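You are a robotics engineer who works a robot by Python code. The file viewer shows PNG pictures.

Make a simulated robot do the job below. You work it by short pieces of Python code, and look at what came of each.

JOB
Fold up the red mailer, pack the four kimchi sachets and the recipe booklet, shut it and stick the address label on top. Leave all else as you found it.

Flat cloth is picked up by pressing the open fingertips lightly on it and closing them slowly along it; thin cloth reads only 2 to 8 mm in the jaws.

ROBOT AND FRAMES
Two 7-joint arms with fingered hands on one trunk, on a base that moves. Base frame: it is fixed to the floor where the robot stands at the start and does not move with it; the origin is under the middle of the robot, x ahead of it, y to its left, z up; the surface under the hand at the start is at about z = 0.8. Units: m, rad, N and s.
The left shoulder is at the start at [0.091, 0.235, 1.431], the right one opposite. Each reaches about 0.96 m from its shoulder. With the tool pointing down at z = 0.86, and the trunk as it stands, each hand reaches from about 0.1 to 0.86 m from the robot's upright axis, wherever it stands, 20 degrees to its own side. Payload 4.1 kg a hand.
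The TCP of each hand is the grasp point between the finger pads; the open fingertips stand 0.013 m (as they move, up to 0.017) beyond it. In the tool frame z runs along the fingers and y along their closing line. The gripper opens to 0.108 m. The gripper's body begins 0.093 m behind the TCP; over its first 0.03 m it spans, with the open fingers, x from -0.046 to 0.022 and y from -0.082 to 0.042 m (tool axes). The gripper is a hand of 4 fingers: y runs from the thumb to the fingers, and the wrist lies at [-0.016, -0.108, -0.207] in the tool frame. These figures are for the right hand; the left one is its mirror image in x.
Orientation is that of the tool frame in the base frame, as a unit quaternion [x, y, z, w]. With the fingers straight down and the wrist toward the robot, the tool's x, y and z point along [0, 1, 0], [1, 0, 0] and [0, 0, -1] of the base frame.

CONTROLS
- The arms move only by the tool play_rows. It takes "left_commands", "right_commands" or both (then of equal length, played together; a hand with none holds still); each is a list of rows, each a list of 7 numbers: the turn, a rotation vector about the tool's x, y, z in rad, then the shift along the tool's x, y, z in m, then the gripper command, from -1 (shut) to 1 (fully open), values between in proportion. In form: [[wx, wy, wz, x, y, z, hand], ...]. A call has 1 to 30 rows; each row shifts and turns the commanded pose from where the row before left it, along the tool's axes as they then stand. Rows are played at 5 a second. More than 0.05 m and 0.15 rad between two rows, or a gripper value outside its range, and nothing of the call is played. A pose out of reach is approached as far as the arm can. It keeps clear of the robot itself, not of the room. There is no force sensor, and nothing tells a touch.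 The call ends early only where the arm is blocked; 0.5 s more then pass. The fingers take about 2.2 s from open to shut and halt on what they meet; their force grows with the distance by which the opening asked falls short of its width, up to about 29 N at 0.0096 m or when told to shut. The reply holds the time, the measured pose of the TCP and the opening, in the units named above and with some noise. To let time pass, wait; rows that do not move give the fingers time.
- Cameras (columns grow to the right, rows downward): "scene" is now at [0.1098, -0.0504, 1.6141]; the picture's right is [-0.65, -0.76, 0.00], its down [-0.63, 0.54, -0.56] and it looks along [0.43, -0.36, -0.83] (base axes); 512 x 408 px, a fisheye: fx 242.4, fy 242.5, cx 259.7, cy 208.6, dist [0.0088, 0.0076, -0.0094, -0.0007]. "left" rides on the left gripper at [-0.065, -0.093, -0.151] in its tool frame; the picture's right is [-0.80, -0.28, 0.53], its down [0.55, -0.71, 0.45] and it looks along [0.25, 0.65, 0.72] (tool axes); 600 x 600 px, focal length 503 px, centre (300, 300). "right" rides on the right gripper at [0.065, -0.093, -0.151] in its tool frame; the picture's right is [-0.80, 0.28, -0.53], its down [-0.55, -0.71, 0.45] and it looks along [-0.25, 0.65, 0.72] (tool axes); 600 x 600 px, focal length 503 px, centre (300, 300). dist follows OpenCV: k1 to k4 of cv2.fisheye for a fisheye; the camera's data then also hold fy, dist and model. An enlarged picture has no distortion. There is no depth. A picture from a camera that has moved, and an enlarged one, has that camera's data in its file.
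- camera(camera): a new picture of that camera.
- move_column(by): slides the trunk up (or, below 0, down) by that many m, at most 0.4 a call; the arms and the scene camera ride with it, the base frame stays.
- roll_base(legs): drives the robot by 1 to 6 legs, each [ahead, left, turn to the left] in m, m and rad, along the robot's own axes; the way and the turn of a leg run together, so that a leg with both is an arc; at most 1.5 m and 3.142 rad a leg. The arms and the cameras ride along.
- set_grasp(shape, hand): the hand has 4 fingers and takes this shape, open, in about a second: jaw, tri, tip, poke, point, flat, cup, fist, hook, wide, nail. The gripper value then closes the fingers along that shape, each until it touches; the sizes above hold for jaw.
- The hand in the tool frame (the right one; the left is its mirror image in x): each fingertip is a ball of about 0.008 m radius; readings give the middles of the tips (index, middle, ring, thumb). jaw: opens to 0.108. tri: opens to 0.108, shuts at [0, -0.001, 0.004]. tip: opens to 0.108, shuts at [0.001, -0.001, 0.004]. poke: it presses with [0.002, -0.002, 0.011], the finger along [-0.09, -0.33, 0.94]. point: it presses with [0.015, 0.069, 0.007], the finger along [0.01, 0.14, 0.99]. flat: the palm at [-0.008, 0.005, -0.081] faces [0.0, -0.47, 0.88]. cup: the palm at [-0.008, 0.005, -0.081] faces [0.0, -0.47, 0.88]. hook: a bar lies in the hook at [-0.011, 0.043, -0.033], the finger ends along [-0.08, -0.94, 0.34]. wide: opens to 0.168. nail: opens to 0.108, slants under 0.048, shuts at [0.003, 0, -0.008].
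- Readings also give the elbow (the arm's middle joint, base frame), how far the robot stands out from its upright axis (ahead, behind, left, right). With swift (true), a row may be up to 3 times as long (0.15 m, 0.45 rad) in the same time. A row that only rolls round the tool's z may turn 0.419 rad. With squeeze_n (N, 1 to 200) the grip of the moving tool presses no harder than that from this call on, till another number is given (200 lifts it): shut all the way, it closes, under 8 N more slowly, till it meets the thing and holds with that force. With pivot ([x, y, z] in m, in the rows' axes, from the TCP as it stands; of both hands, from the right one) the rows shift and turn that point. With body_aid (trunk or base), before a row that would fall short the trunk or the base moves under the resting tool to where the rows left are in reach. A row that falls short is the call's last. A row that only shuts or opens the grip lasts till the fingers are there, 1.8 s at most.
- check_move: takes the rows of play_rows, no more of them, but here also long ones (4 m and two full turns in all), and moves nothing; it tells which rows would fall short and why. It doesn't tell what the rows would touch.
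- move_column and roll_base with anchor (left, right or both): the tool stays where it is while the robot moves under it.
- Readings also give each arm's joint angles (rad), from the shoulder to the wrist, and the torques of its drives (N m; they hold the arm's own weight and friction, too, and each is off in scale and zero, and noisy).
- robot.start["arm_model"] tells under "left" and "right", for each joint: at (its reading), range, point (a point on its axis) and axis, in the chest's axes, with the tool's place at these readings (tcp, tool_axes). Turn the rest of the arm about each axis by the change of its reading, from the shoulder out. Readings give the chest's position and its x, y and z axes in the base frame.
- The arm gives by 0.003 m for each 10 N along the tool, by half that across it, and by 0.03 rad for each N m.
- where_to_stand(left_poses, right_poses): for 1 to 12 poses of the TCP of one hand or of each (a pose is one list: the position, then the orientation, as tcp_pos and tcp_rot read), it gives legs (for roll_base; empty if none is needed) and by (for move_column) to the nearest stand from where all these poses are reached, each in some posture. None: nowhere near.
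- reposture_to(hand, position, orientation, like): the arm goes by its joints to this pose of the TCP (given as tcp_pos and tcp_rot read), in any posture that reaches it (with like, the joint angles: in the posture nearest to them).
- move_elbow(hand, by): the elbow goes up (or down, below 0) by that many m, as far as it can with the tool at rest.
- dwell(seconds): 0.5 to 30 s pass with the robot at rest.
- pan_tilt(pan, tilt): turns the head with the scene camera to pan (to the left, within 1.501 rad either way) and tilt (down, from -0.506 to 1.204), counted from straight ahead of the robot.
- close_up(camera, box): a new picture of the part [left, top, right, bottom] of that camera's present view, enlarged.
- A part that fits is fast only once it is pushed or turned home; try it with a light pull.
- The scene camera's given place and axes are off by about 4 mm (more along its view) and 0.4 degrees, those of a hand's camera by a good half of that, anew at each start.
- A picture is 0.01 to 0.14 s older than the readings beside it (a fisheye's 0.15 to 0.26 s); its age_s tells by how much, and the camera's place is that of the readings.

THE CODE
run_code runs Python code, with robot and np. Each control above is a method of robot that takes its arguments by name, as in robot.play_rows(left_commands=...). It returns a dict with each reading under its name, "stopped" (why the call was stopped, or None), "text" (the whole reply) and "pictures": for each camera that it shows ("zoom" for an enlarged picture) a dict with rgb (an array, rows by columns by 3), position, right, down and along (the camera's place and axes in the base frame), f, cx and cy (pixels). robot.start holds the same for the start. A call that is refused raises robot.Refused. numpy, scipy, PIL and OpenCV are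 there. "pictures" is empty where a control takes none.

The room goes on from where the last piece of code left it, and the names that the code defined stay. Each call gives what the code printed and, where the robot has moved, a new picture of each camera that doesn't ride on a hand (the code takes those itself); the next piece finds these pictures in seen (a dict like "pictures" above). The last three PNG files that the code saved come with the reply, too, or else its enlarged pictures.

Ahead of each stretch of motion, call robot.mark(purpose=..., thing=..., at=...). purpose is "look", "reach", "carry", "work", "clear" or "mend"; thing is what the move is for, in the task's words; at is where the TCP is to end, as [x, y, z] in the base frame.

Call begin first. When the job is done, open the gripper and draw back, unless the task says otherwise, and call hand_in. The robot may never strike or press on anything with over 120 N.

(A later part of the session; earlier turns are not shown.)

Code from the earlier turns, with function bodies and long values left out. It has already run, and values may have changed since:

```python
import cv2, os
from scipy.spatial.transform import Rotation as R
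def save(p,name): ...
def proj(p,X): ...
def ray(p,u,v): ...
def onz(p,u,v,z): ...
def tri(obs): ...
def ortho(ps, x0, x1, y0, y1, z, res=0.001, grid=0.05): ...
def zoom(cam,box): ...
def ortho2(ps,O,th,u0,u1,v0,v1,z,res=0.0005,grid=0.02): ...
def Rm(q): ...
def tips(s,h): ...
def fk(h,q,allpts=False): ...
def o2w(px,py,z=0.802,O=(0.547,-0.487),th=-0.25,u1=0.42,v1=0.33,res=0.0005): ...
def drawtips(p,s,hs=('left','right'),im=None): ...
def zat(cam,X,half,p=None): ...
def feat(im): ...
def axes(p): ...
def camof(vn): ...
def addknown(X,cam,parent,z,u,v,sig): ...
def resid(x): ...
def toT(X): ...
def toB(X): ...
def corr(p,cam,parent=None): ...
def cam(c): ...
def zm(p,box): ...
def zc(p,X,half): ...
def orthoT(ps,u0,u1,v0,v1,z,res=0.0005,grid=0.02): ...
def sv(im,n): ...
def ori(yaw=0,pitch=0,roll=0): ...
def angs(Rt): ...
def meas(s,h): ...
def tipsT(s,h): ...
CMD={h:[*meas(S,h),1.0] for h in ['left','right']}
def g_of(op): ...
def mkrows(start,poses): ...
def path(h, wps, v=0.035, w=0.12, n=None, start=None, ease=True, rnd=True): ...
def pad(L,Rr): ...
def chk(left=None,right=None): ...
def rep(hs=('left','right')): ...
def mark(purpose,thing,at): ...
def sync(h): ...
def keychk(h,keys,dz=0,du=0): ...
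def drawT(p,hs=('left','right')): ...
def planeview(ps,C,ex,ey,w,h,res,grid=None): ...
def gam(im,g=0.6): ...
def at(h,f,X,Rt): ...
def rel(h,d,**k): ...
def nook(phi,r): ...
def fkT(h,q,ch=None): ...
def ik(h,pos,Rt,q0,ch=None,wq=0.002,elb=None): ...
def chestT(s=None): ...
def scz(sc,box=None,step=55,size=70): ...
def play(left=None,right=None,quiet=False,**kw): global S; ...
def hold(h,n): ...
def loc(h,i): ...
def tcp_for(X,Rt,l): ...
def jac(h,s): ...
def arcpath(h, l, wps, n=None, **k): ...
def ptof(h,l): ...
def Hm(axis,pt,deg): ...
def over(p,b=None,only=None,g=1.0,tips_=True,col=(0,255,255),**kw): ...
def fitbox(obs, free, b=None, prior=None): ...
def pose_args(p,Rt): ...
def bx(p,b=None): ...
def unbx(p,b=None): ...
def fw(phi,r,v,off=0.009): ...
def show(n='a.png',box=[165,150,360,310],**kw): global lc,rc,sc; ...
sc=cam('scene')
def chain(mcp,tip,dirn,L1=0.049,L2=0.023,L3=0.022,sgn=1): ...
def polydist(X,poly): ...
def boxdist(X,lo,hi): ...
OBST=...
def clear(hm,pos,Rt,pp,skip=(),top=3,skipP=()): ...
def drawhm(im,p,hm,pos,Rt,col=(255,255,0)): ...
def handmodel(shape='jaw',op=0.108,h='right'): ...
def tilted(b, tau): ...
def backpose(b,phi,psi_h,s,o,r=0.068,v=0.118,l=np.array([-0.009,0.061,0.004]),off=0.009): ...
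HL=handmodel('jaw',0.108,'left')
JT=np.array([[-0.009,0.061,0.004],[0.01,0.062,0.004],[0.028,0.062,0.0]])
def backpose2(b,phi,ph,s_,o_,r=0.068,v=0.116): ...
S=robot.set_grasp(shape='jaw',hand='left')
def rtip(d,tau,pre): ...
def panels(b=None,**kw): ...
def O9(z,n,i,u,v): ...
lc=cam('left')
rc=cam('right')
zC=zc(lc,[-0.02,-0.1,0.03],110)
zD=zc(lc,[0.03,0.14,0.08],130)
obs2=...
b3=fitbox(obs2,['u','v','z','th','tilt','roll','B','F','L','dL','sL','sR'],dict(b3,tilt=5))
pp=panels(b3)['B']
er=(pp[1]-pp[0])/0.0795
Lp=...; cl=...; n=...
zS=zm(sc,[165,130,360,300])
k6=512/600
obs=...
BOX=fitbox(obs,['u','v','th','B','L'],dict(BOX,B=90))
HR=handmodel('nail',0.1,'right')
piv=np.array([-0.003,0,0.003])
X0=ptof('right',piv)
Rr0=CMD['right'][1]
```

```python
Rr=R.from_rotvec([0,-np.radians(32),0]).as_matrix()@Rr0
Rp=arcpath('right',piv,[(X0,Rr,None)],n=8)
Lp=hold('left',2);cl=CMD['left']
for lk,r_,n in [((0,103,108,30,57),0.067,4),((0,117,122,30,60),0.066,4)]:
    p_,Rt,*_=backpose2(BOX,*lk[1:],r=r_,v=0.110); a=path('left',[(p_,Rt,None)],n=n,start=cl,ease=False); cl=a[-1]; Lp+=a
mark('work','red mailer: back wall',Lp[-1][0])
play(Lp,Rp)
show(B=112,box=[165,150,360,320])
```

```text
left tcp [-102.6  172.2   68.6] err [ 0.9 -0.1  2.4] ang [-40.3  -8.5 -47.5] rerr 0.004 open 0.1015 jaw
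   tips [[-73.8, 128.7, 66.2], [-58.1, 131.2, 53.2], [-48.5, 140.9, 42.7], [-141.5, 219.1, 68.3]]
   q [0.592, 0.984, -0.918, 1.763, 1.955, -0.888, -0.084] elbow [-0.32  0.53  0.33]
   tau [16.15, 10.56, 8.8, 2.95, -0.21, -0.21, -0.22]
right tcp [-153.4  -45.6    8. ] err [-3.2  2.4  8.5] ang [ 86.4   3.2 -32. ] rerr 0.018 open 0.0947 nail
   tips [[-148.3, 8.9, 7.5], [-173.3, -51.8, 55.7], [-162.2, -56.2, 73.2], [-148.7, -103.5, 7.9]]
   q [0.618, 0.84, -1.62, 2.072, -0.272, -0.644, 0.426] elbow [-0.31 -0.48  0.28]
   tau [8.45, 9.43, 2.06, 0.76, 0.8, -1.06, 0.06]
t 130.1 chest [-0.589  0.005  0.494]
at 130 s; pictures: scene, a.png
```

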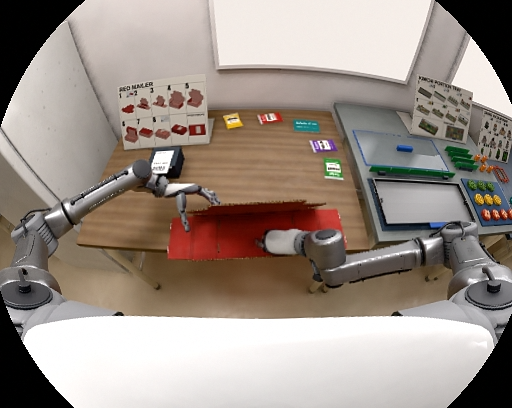

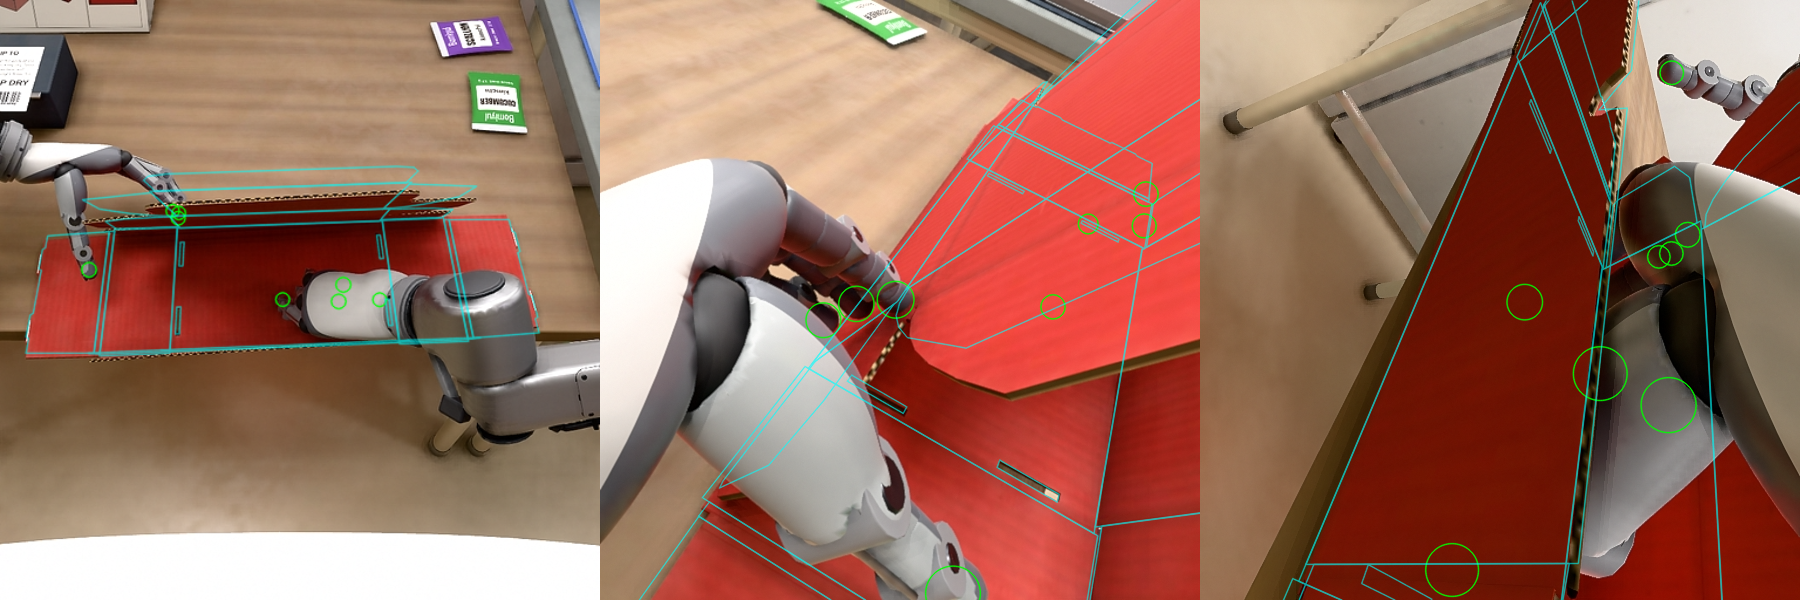

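```python
Lp=[];cl=CMD['left']
for lk,r_,n in [((0,129,132,30,60),0.063,3),((0,141,141,30,60),0.063,4)]:
    p_,Rt,*_=backpose2(BOX,*lk[1:],r=r_,v=0.107); a=path('left',[(p_,Rt,None)],n=n,start=cl,ease=False); cl=a[-1]; Lp+=a
    print(clear(HL,p_,Rt,panels(B=lk[1],L=-8),skip=('i2','m2'),top=3))
mark('work','red mailer: back wall',Lp[-1][0])
play(Lp); rep(['right'])
show(B=138,L=-10,box=[165,150,360,320])
```

```text
[(5.3, 'r2', 'eBL'), (5.4, 'r2', 'B'), (21.1, 'i1', 'L')]
[(3.7, 'r2', 'eBL'), (3.8, 'r2', 'B'), (16.4, 't2', 'aL')]
left tcp [-123.3  168.6   43.4] err [0.4 0.2 4.4] ang [-51.    9.  -33.1] rerr 0.019 open 0.1024 jaw
   tips [[-91.1, 121.1, 51.2], [-75.6, 128.3, 43.6], [-63.2, 138.2, 37.0], [-160.5, 215.1, 30.3]]
   q [0.44, 1.047, -0.934, 1.969, 1.667, -0.583, -0.154] elbow [-0.37  0.55  0.32]
   tau [11.52, 9.15, 5.93, 4.78, -0.08, -0.4, -0.26]
t 132.3 chest [-0.59   0.005  0.496]
right tcp [-152.2  -46.5    8.6] err [-2.1  1.5  9.1] ang [ 86.    3.7 -32.3] rerr 0.024 open 0.0948 nail
   tips [[-147.3, 8.6, 7.3], [-172.4, -52.9, 56.1], [-161.5, -57.5, 73.7], [-147.7, -104.3, 8.1]]
   q [0.611, 0.84, -1.613, 2.07, -0.281, -0.641, 0.431] elbow [-0.31 -0.48  0.28]
   tau [7.93, 9.24, 1.38, 0.9, 0.83, -0.92, -0.11]
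t 132.3 chest [-0.59   0.005  0.496]
at 133 s; pictures: scene, a.png
```

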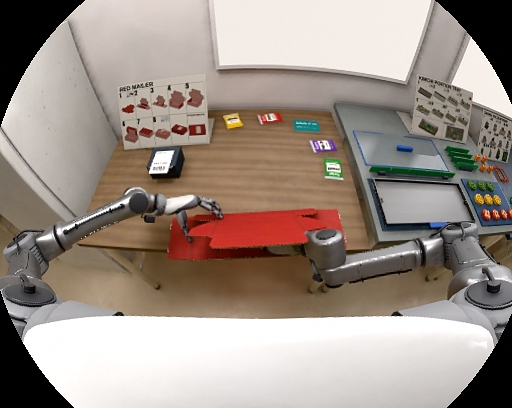

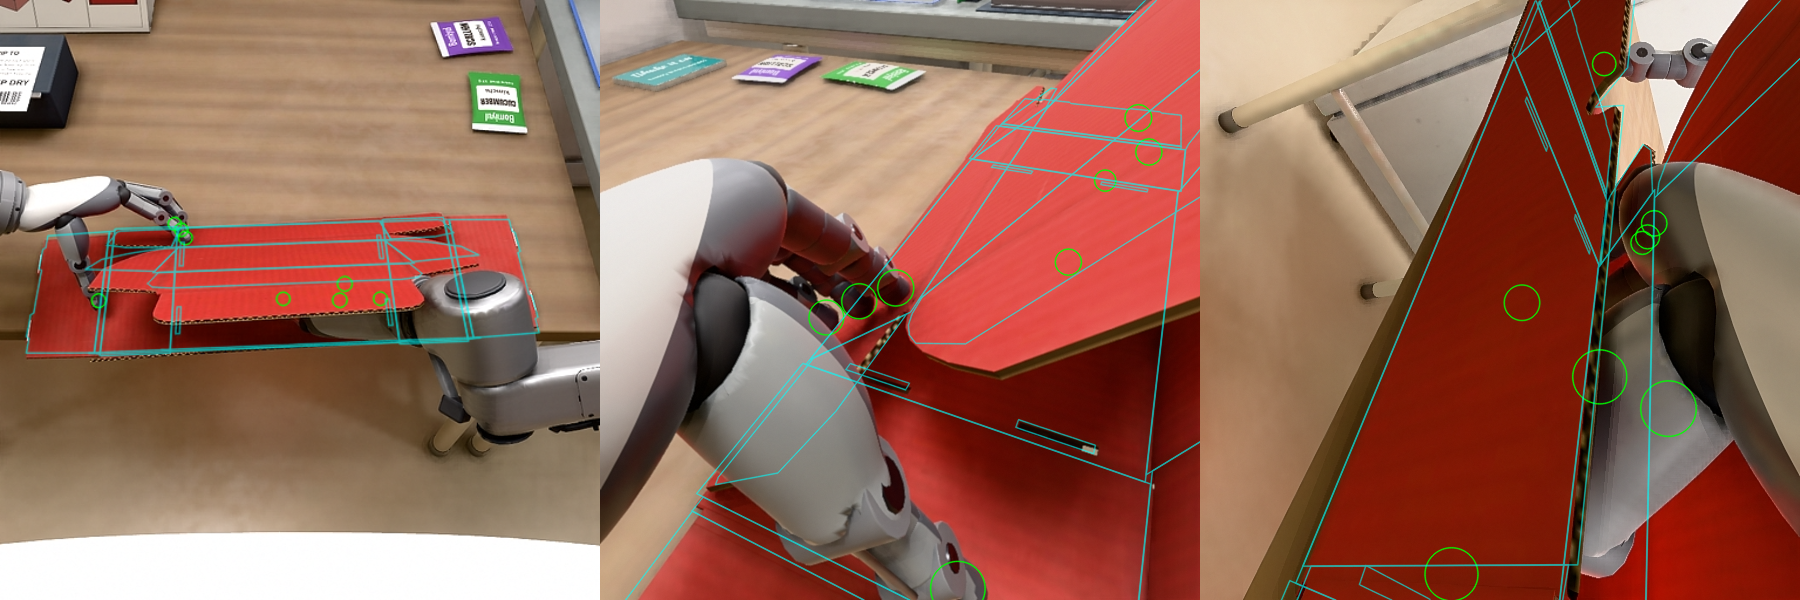

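```python
p_,Rt,*_=backpose2(BOX,147,144,30,60,r=0.063,v=0.107)
play(path('left',[(p_,Rt,None)],n=3)+[(p_,Rt,1.0)]*2)
sc=cam('scene'); A1=cv2.resize(over(zm(sc,[165,150,360,320]),B=139,L=-5),(600,600))
Lp=[];cl=CMD['left']
for lk,r_,n in [((0,125,128,30,60),0.063,3),((0,100,105,30,57),0.064,3),((0,75,85,30,53),0.066,3),((0,55,72,30,48),0.066,4)]:
    p_,Rt,*_=backpose2(BOX,*lk[1:],r=r_,v=0.112); a=path('left',[(p_,Rt,None)],n=n,start=cl,ease=False); cl=a[-1]; Lp+=a
print(clear(HL,p_,Rt,panels(B=60,L=-7),top=4))
Rp=hold('right',5)+arcpath('right',piv,[(X0+[0,0,0.002],Rr0,None)],n=8)
mark('clear','red mailer: back wall',Lp[-1][0])
play(Lp,Rp)
show(B=63,L=-6,box=[165,120,360,300]); sv(A1,'b.png')
```

```text
left tcp [-123.6  169.3   38.5] err [4.1 1.  5.7] ang [-52.1  11.5 -30.7] rerr 0.026 open 0.1029 jaw
   tips [[-91.6, 121.9, 48.2], [-75.8, 129.1, 41.4], [-63.1, 139.1, 35.5], [-160.2, 215.6, 23.3]]
   q [0.408, 1.051, -0.934, 1.99, 1.616, -0.531, -0.173] elbow [-0.38  0.56  0.32]
   tau [7.69, 8.45, 2.01, 4.04, -0.05, -2.05, -0.34]
t 135.8 chest [-0.59   0.005  0.496]
[(6.1, 'i2', 'B'), (10.0, 'm2', 'eBL'), (10.7, 'r0', 'table'), (12.0, 'i2', 'L')]
left tcp [-34.2 171.1  77.5] err [-0.3 -0.1  0.5] ang [ 30.8 -81.3 -55.4] rerr 0.003 open 0.1039 jaw
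   tips [[-2.3, 127.9, 50.3], [-5.9, 135.6, 34.7], [-8.0, 145.3, 20.7], [-70.4, 211.5, 105.2]]
   q [0.791, 0.698, -0.916, 1.023, 2.29, -1.415, 0.208] elbow [-0.24  0.43  0.31]
   tau [24.5, 9.69, 8.91, 2.55, 0.66, -0.1, -0.19]
right tcp [-147.   -46.6   10.3] err [2.  1.4 6.8] ang [86.6  1.  -0.7] rerr 0.019 open 0.0949 nail
   tips [[-145.4, 8.6, 6.4], [-139.2, -52.6, 61.4], [-120.7, -57.0, 70.7], [-143.4, -104.4, 8.0]]
   q [1.093, 0.841, -1.89, 2.039, 0.576, -0.358, 0.421] elbow [-0.2  -0.45  0.4 ]
   tau [12.57, 6.32, 0.26, 2.66, 0.27, -0.78, -0.09]
t 139.1 chest [-0.585  0.005  0.494]
at 139 s; pictures: scene, a.png, b.png
```

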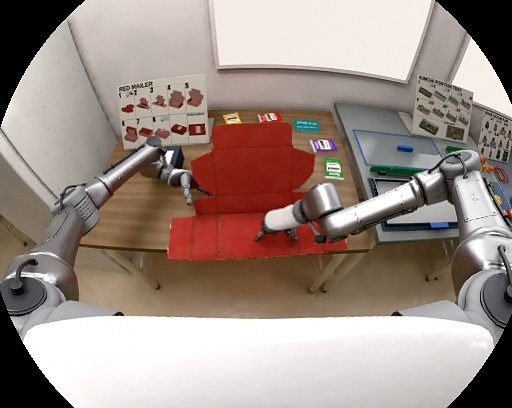

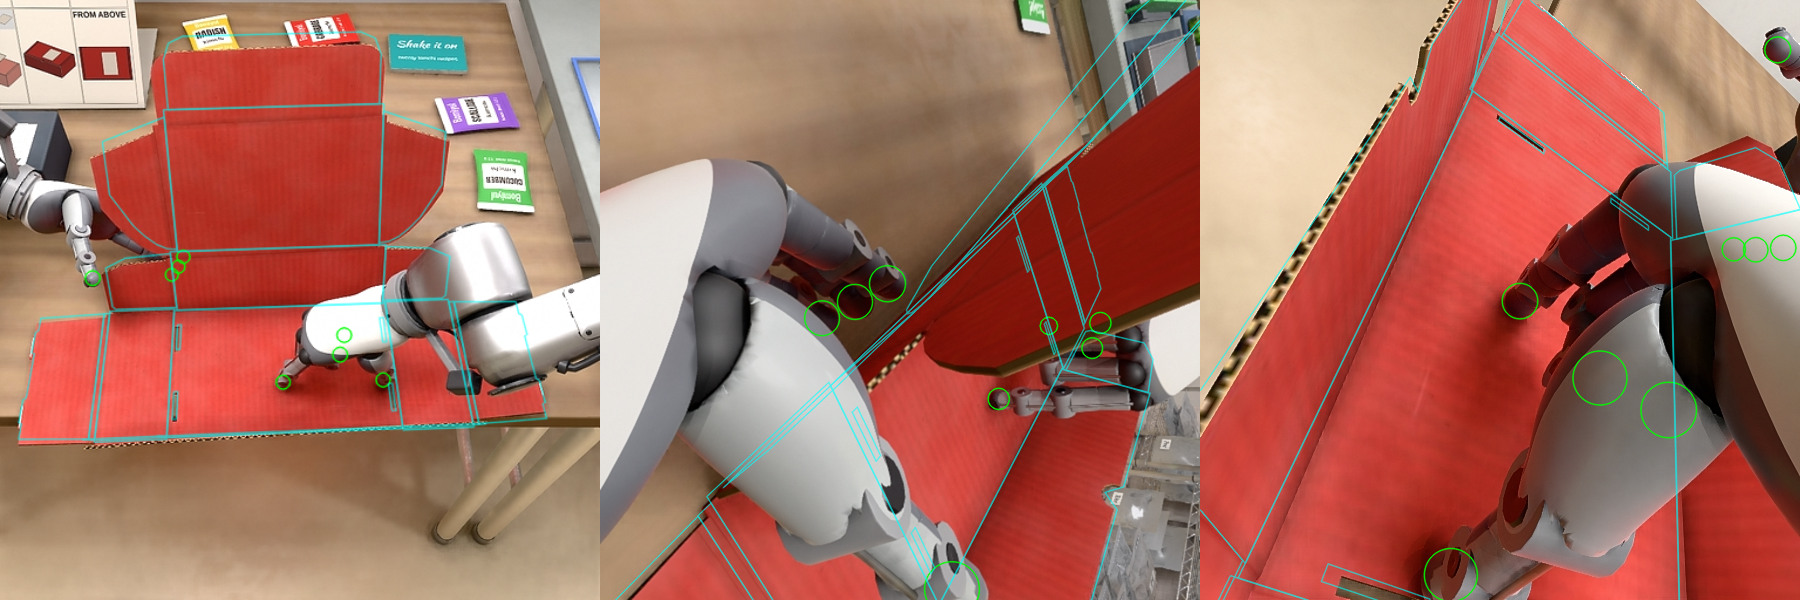

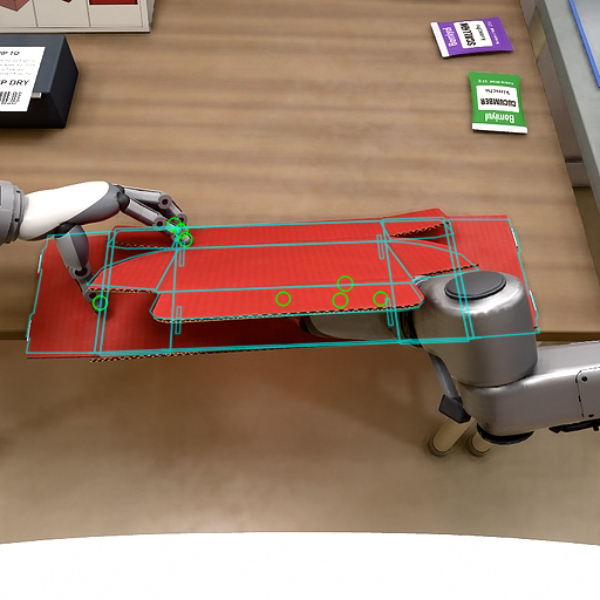

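```python
zS=zm(sc,[165,120,360,300])
obs=[(zS,'bL',1,18*k6,444*k6),(zS,'bL',10,38*k6,321*k6),(zS,'bR',1,546*k6,416*k6),(rc,'slotLf',1,298,117),(rc,'slotLf',0,343,148),(zS,'L',1,162*k6,124*k6),(zS,'L',2,386*k6,118*k6),(lc,'B',1,326,332),(zS,'dL',6,91*k6,158*k6),(zS,'eFL',3,85*k6,447*k6)]
BOX=fitbox(obs,['u','v','th','B','L','dL','F'],dict(BOX,B=72,L=-3))
sv(np.hstack([cv2.resize(over(zS),(600,600)),over(lc,g=0.7),over(rc)]),'a.png')
def earpt(w,side,e,a=0.055,r=0.052,phi=None,off=0.009,b=None):
    b=b or BOX; sg=1 if w=='B' else -1; ph=np.radians(b[w] if phi is None else phi); e=np.radians(e)
    er=np.array([sg*np.cos(ph),0,np.sin(ph)]); m=np.array([-sg*np.sin(ph),0,np.cos(ph)]); ev=np.array([0,side,0.])
    d=np.cos(e)*ev+np.sin(e)*m; n=np.sin(e)*ev-np.cos(e)*m
    return bx(np.array([sg*0.081,side*0.1255,0.001])+r*er+a*d+off*n,b)
def search(hm,l,knots,skip,yaws,pitches,rolls,h='left',top=6,skipP=()):
    out=[]
    for y in yaws:
        for p in pitches:
            for r in rolls:
                Rt=ori(y,p,r); worst=None
                for X,pp in knots:
                    c_=clear(hm,X-Rt@l,Rt,pp,skip=skip,top=1,skipP=skipP)[0]
                    if worst is None or c_<worst: worst=c_
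                    if worst[0]<-5: break
                out.append((worst,(y,p,r)))
    out.sort(key=lambda t:-t[0][0]); return out[:top]
def sub(pp,ns): return {k_:v_ for k_,v_ in pp.items() if k_ in ns}
NL=('B','L','dL','eBL','eFL','F','sL','bL','base')
for es in ([0,30],[30,60,90],[90,125]):
    kn=[(earpt('B',1,e,phi=BOX['B']+(6 if 20<e<70 else 0)),sub(panels(eBL=e,B=BOX['B']+(6 if 20<e<70 else 0)),NL)) for e in es]
    print(es,search(HL,JT[0],kn,('i2',),range(-120,21,20),range(-45,31,15),range(-60,1,15)))
```

```text
{'u': -0.1238, 'v': 0.0098, 'th': 3.0, 'B': 68.0, 'L': 2.1, 'dL': 5.8, 'F': 66.1} res mm [0.9 1.4 1.  1.9 2.4 6.2 3.5 2.2 0.9 2.3]
[0, 30] [((11.2, 'i1', 'eBL'), (-40, -30, -45)), ((10.3, 'i1', 'eBL'), (-40, -45, -45)), ((10.2, 'm2', 'eBL'), (-20, -45, -45)), ((10.2, 'i1', 'eBL'), (-20, -30, -45)), ((9.9, 'm2', 'eBL'), (-20, -45, -30)), ((9.0, 'i1', 'eBL'), (-60, -15, -45))]
[30, 60, 90] [((10.8, 'i1', 'eBL'), (0, -30, -45)), ((10.1, 'i1', 'eBL'), (0, -15, -45)), ((9.4, 'm2', 'eBL'), (0, -15, -60)), ((9.2, 'm2', 'eBL'), (0, -45, -60)), ((9.2, 'm2', 'eBL'), (0, -30, -60)), ((9.1, 'i1', 'eBL'), (-20, -15, -45))]
[90, 125] [((10.3, 'i1', 'eBL'), (20, 0, -30)), ((10.2, 'i1', 'eBL'), (20, -15, -30)), ((10.1, 'i1', 'eBL'), (0, 15, -30)), ((9.8, 'i1', 'eBL'), (0, 0, -30)), ((9.7, 'm2', 'eBL'), (20, 15, -45)), ((9.6, 'm2', 'eBL'), (20, 0, -45))]
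at 141 s; pictures: a.png
```

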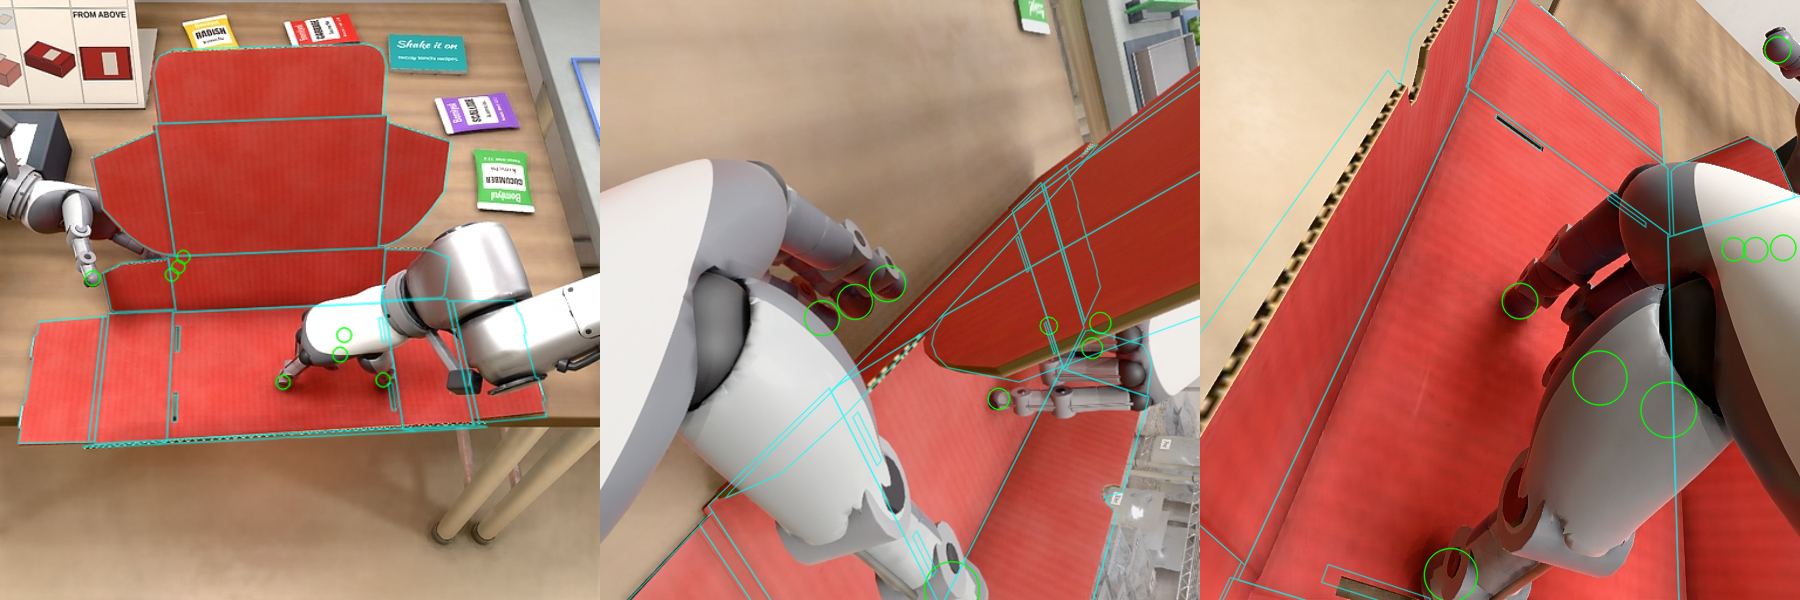

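```python
BOX.update(B=69,L=0,F=69)
def pcheck(hm,poses,pps,skip=(),step=1,skipP=()):
    if isinstance(pps,dict): pps=[pps]*len(poses)
    print([clear(hm,p[0],p[1],pp,skip=skip,top=1,skipP=skipP)[0] for p,pp in list(zip(poses,pps))[::step]])
EK=[(0,0,(-25,-32,-45)),(20,8,(-25,-28,-45)),(45,8,(-12,-22,-45)),(70,4,(-3,-15,-43)),(90,0,(0,-8,-38)),(110,-6,(3,0,-33)),(130,-11,(5,3,-30))]
A=arcpath('left',JT[0],[(earpt('B',1,0,a=0.03,r=0.058,off=0.02),ori(5,-58,-52),None),(earpt('B',1,0,off=0.014),ori(*EK[0][2]),None)],v=0.02)
pcheck(HL,A,panels())
Lp=list(A)
for e,d,o_ in EK[1:]:
    a=arcpath('left',JT[0],[(earpt('B',1,e,phi=BOX['B']+d),ori(*o_),None)],n=2,start=Lp[-1],ease=False); Lp+=a
    pcheck(HL,a[-1:],panels(eBL=e,B=BOX['B']+d),skip=('i2',))
mark('work','red mailer: back left ear',Lp[-1][0])
play(Lp)
show(eBL=125,B=60,box=[165,120,360,300])
```

```text
[(11.4, 'r2', 'table'), (11.4, 'r2', 'table'), (11.6, 'i2', 'eBL'), (9.7, 'i2', 'eBL'), (7.9, 'i2', 'eBL'), (6.1, 'i2', 'eBL'), (5.3, 'i2', 'eBL')]
[(12.9, 'm2', 'eBL')]
[(13.7, 'i1', 'eBL')]
[(12.9, 'i1', 'eBL')]
[(11.8, 'i1', 'eBL')]
[(12.2, 'i1', 'eBL')]
[(9.4, 'm2', 'eBL')]
Traceback (most recent call last):
  File "code76", line 14, in <module>
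    play(Lp)
    ~~~~^^^^
  File "code33", line 20, in play
    S=robot.play_rows(**k)
Refused: row 10 steps farther than a row can; nothing moved
at 142 s; pictures: scene
```

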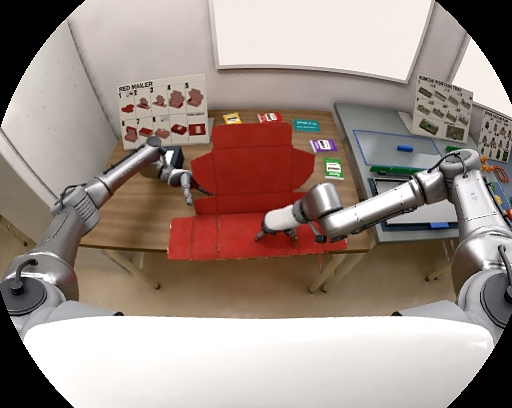

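```python
def dens(left,right):
    left,right=pad(left,right); out={'left':[],'right':[]}; prev={h:CMD[h] for h in out}; src={'left':left,'right':right}
    for i in range(len(left or right)):
        m=1
        for h in out:
            if src[h]:
                a,b=prev[h],src[h][i]; m=max(m,int(np.ceil(max(np.linalg.norm(b[0]-a[0])/0.047,R.from_matrix(a[1].T@b[1]).magnitude()/0.143))))
        for h in out:
            if src[h]:
                out[h]+=path(h,[src[h][i]],n=m,start=prev[h],ease=False) if m>1 else [src[h][i]]; prev[h]=src[h][i]
    return out['left'] or None,out['right'] or None
_play=play
def play(left=None,right=None,**kw): return _play(*dens(left,right),**kw)
play(Lp)
show(eBL=125,B=60,box=[165,120,360,300])
```

```text
left tcp [-121.9  113.1   66.4] err [ 0.7  0.1 -0.3] ang [  5.2   3.2 -30. ] rerr 0.005 open 0.102 jaw
   tips [[-71.2, 108.2, 68.2], [-61.3, 127.2, 61.7], [-62.3, 143.3, 56.0], [-182.4, 111.8, 58.7]]
   q [0.073, 0.686, -0.874, 2.232, -0.054, -1.021, 1.47] elbow [-0.47  0.47  0.19]
   tau [9.77, 5.9, 6.73, 7.22, -1.62, 1.07, -0.14]
t 149.0 chest [-0.589  0.005  0.495]
at 149 s; pictures: scene, a.png
```

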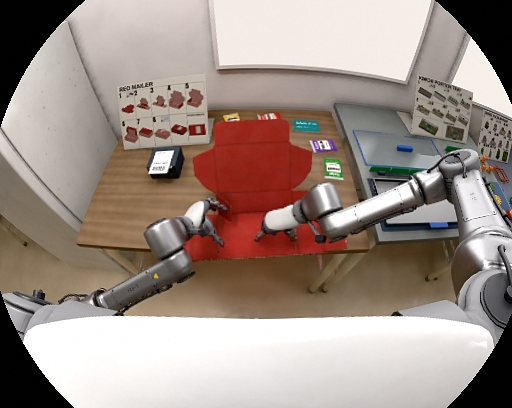

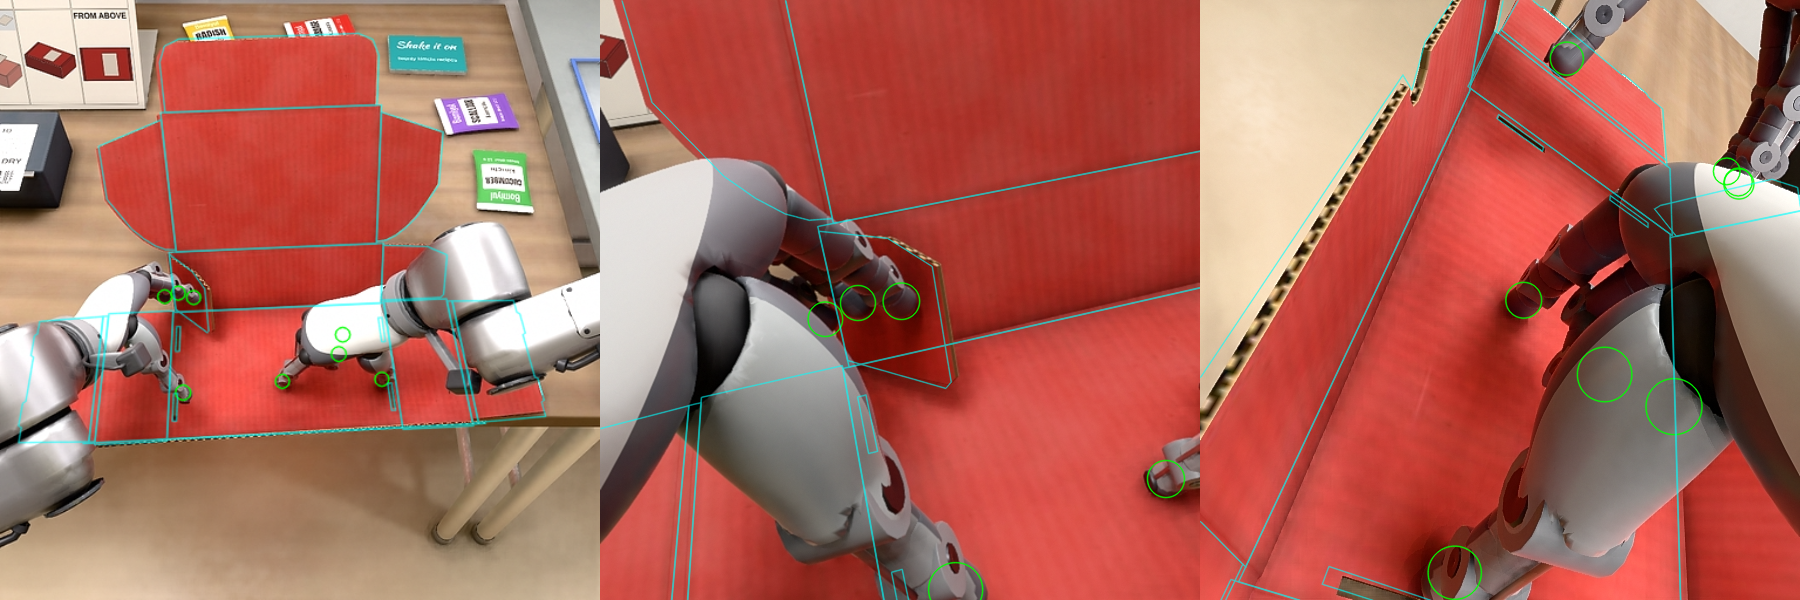

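```python
TJ=np.array([0.0064,-0.0615,0.0028])
BOX.update(eBL=68)
def dphi(e): return float(np.interp(e,[0,20,45,70,90,110,138],[0,7,7,3,0,-5,-10]))
for es in ([0,30],[30,60,90],[90,115,137]):
    kn=[(earpt('F',1,e,phi=BOX['F']+dphi(e)),sub(panels(eFL=e,F=BOX['F']+dphi(e)),NL)) for e in es]
    print(es,search(HL,TJ,kn,('t2',),range(-90,41,15),range(-15,46,15),range(-45,1,15)))
```

```text
[0, 30] [((12.7, 't1', 'eFL'), (30, 45, -45)), ((11.5, 't1', 'eFL'), (15, 45, -45)), ((10.2, 't1', 'eFL'), (30, 45, -30)), ((9.9, 't1', 'eFL'), (15, 45, -30)), ((9.1, 't1', 'eFL'), (0, 45, -45)), ((9.1, 't1', 'eFL'), (30, 30, -45))]
[30, 60, 90] [((14.2, 't1', 'eFL'), (-15, 45, -45)), ((11.9, 't1', 'eFL'), (0, 30, -45)), ((11.6, 't1', 'eFL'), (-30, 45, -45)), ((11.3, 't1', 'eFL'), (-30, 45, -30)), ((11.0, 't1', 'eFL'), (-15, 45, -30)), ((10.6, 't1', 'eFL'), (-30, 45, -15))]
[90, 115, 137] [((18.5, 't1', 'eFL'), (-60, 45, -45)), ((17.2, 't1', 'eFL'), (-75, 45, -45)), ((16.7, 't1', 'eFL'), (-45, 30, -45)), ((16.4, 't1', 'eFL'), (-75, 45, -30)), ((16.3, 't1', 'eFL'), (-60, 45, -30)), ((15.5, 't1', 'eFL'), (-75, 45, -15))]
at 149 s; pictures: none, as the robot has not moved
```

```python
def hh(hmL,poseL,hmR,poseR):
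    A_=poseL[0]+hmL[1]@poseL[1].T; B_=poseR[0]+hmR[1]@poseR[1].T
    d=np.linalg.norm(A_[:,None]-B_[None],axis=2)-hmL[2][:,None]-hmR[2][None]; return round(float(d.min())*1000)
Lp=arcpath('left',JT[0],[(earpt('B',1,140,phi=BOX['B']-12),None,None)],n=2)
n0=len(Lp)
Lp+=arcpath('left',JT[0],[(earpt('B',1,105,phi=BOX['B']-4)+[0,0.004,0.006],None,None),(earpt('B',1,70)+[-0.008,0.012,0.04],ori(3,12,-30),None)],v=0.025,start=Lp[-1])
n1=len(Lp)
FK_=[(0,(0,35,-30)),(20,(-5,35,-30)),(45,(-14,35,-28)),(70,(-22,33,-26)),(90,(-27,32,-25)),(112,(-30,30,-25)),(139,(-32,30,-25))]
Lp+=arcpath('left',TJ,[(bx([-0.10,0.175,0.11]),ori(0,28,-30),None),(bx([-0.135,0.183,0.09]),ori(*FK_[0][1]),None),(earpt('F',1,0,off=0.018),None,None)],v=0.03,start=Lp[-1])
pcheck(HL,Lp[n1-2:],panels())
n2=len(Lp)
for e,o_ in FK_[1:]:
    a=arcpath('left',TJ,[(earpt('F',1,e,phi=BOX['F']+dphi(e)),ori(*o_),None)],n=2,start=Lp[-1],ease=False); Lp+=a
    pcheck(HL,a[-1:],panels(eFL=e,F=BOX['F']+dphi(e)),skip=('t2',)); print(hh(HL,a[-1],HR,meas(S,'right')))
chk(Lp)
```

```text
[(6.4, 'i2', 'eBL'), (17.6, 'i2', 'eBL'), (23.4, 't2', 'eFL'), (23.9, 't2', 'eFL'), (32.2, 't2', 'eFL'), (23.4, 't2', 'eFL'), (16.4, 't2', 'eFL'), (8.8, 't2', 'eFL'), (8.7, 't2', 'eFL')]
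[(9.5, 't1', 'eFL')]
171
[(11.2, 't1', 'eFL')]
157
[(11.2, 't1', 'eFL')]
137
[(11.5, 't1', 'eFL')]
110
[(11.9, 't1', 'eFL')]
82
[(11.2, 't1', 'eFL')]
52
every row is in reach
left fingertips at the last pose, as now bent (base frame): [[0.453, -0.412, 0.925], [0.473, -0.405, 0.923], [0.484, -0.392, 0.92], [0.379, -0.347, 0.871]]
at 151 s; pictures: scene
```

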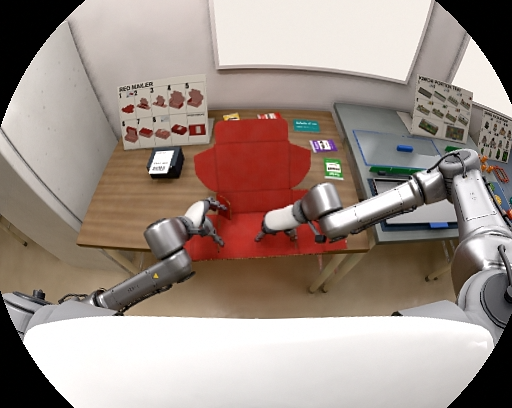

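```python
mark('reach','red mailer: front left ear',Lp[n2-1][0])
play(Lp[:n2],quiet=True)
mark('work','red mailer: front left ear',Lp[-1][0])
play(Lp[n2:])
show(eFL=135,F=60,box=[165,150,360,310])
```

```text
left tcp [-150.5   76.4  101.6] err [0.6 1.  1.2] ang [-31.7  30.  -24.8] rerr 0.006 open 0.0997 jaw
   tips [[-102.1, 51.1, 129.1], [-92.9, 65.0, 123.0], [-85.1, 79.7, 118.6], [-194.7, 96.0, 71.4]]
   q [0.094, 0.855, -1.019, 2.162, -0.492, -0.45, 1.548] elbow [-0.47  0.52  0.23]
   tau [8.73, 6.64, 5.98, 7.4, -1.17, 0.99, -0.05]
t 158.2 chest [-0.589  0.005  0.494]
at 158 s; pictures: scene, a.png
```

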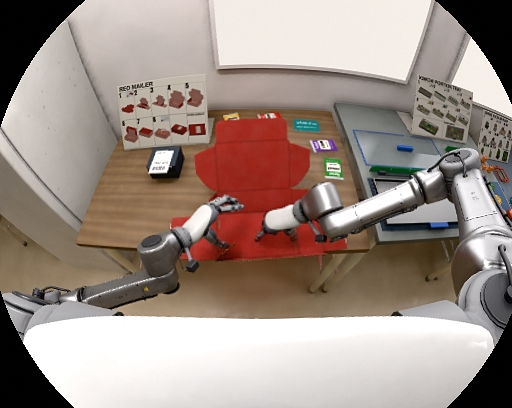

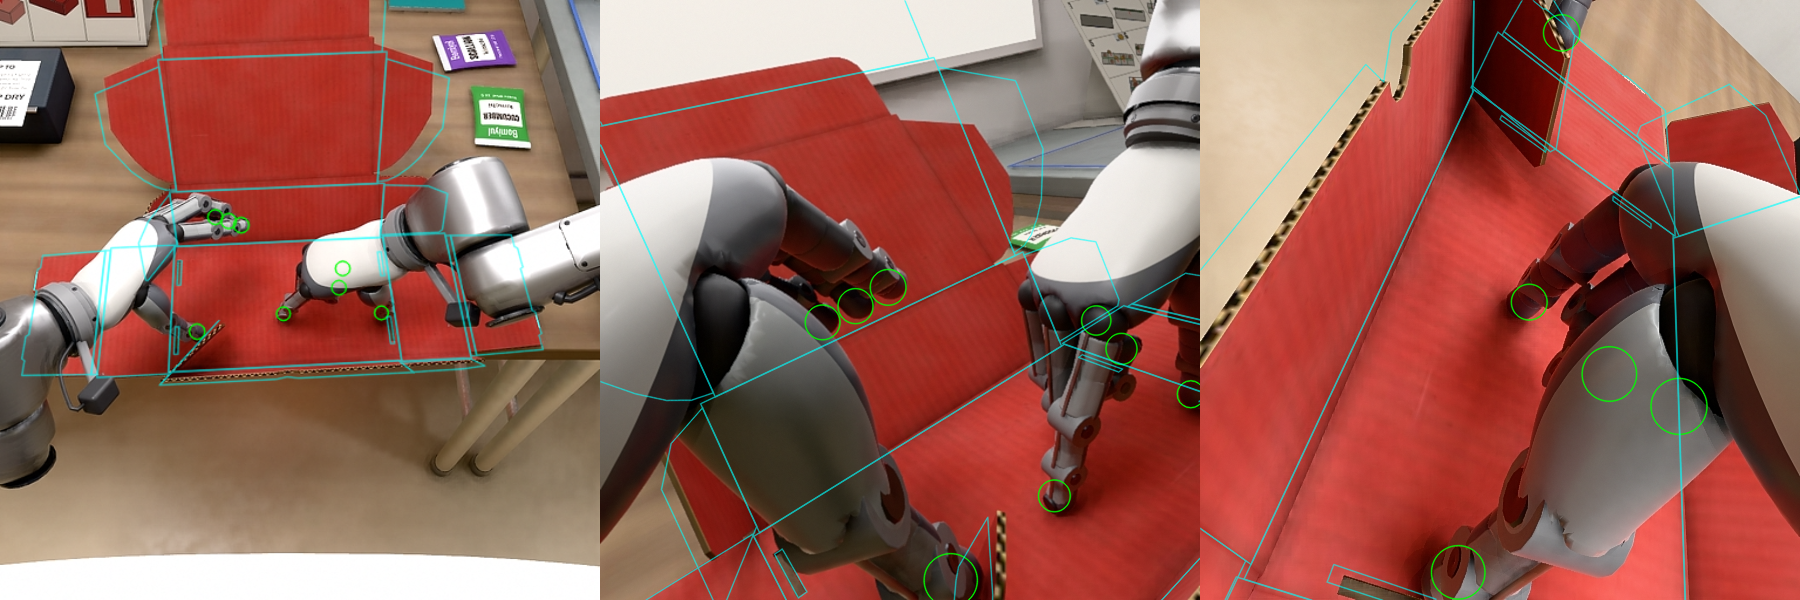

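```python
Lp=arcpath('left',TJ,[(earpt('F',1,110,phi=BOX['F']-4),None,None),(earpt('F',1,80,off=0.012),ori(-22,33,-20),None),(bx([-0.10,0.21,0.07]),ori(-12,40,-10),None),(bx([-0.19,0.22,0.03]),ori(-10,48,0),None)],v=0.03)
pcheck(HL,Lp,panels(eFL=66))
mark('reach','red mailer: left side wall',Lp[-1][0])
play(Lp)
BOX.update(eFL=66,B=58,F=64)
show(box=[165,130,360,300])
zA=zm(sc,[175,175,265,265]); sv(cv2.resize(over(zA),(900,900)),'b.png')
```

```text
[(18.6, 't1', 'eFL'), (6.8, 't1', 'eFL'), (-7.2, 't1', 'eFL'), (-8.0, 't2', 'eFL'), (19.5, 't2', 'eFL'), (47.0, 't2', 'eFL'), (61.4, 't2', 'sL'), (54.0, 'i2', 'eFL'), (52.1, 'i2', 'eFL'), (58.2, 'i2', 'eFL'), (60.8, 'i2', 'eFL')]
left tcp [-287.2  207.5   79.2] err [0.4 1.  1.6] ang [-9.7 48.   0.3] rerr 0.007 open 0.1046 jaw
   tips [[-245.6, 192.1, 121.2], [-242.5, 209.5, 122.9], [-241.6, 226.5, 125.5], [-324.3, 221.4, 32.1]]
   q [-0.686, 0.724, -0.559, 2.091, -2.021, -0.557, 2.323] elbow [-0.74  0.47  0.26]
   tau [-5.91, 6.91, 2.83, 7.95, -0.03, -0.61, -0.01]
t 161.2 chest [-0.59   0.005  0.493]
at 162 s; pictures: scene, a.png, b.png
```

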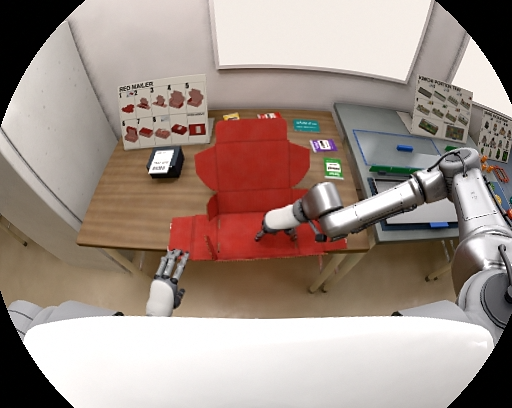

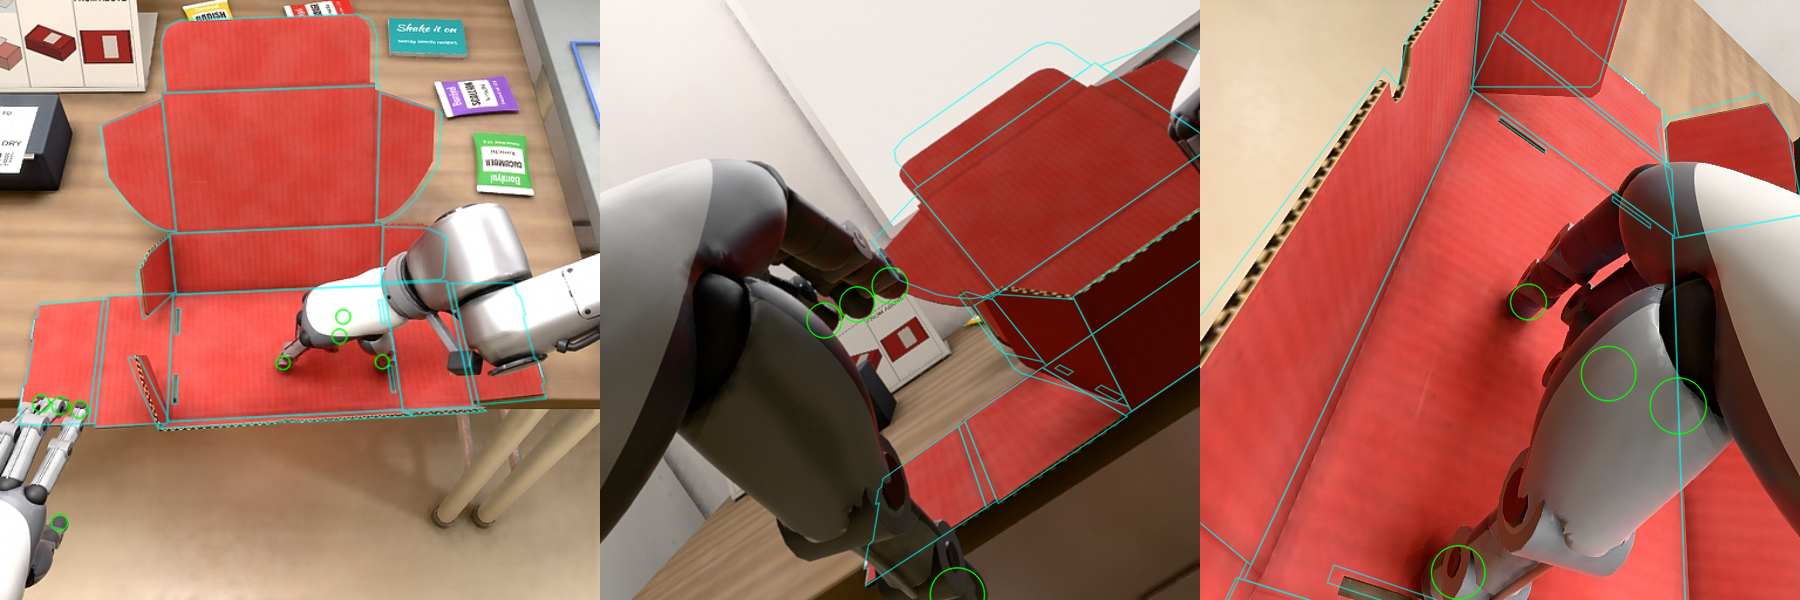

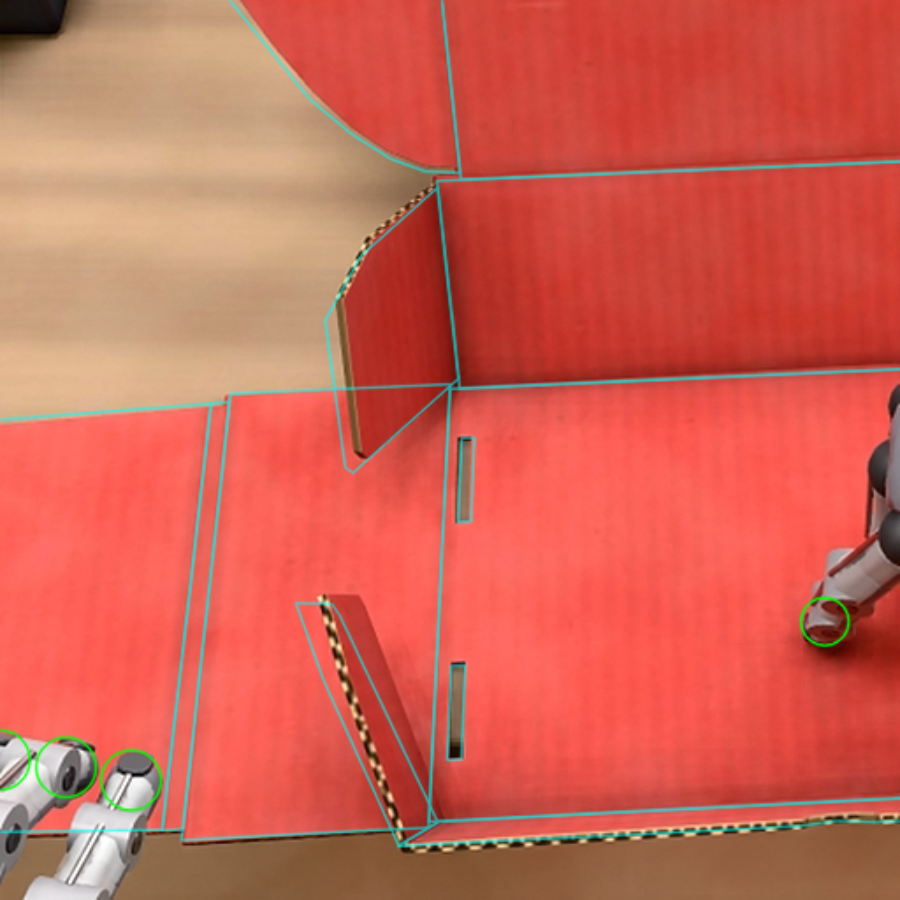

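```python
import time
def lidshot():
    l=cam('left'); return zc(l,panels(B=54,L=-4)['T'][3],60)
z1=lidshot(); time.sleep(3.0); z2=lidshot()
sv(np.hstack([over(z1,B=54,L=-4,g=0.7),over(z2,B=54,L=-4,g=0.7)]),'a.png')
g1=cv2.cvtColor(z1['rgb'],cv2.COLOR_RGB2GRAY).astype(np.float32); g2=cv2.cvtColor(z2['rgb'],cv2.COLOR_RGB2GRAY).astype(np.float32)
print((z1['rgb'][...,0].astype(int)-z1['rgb'][...,1]>45).sum(),(z2['rgb'][...,0].astype(int)-z2['rgb'][...,1]>45).sum())
```

```text
135685 135596
at 167 s; pictures: a.png
```

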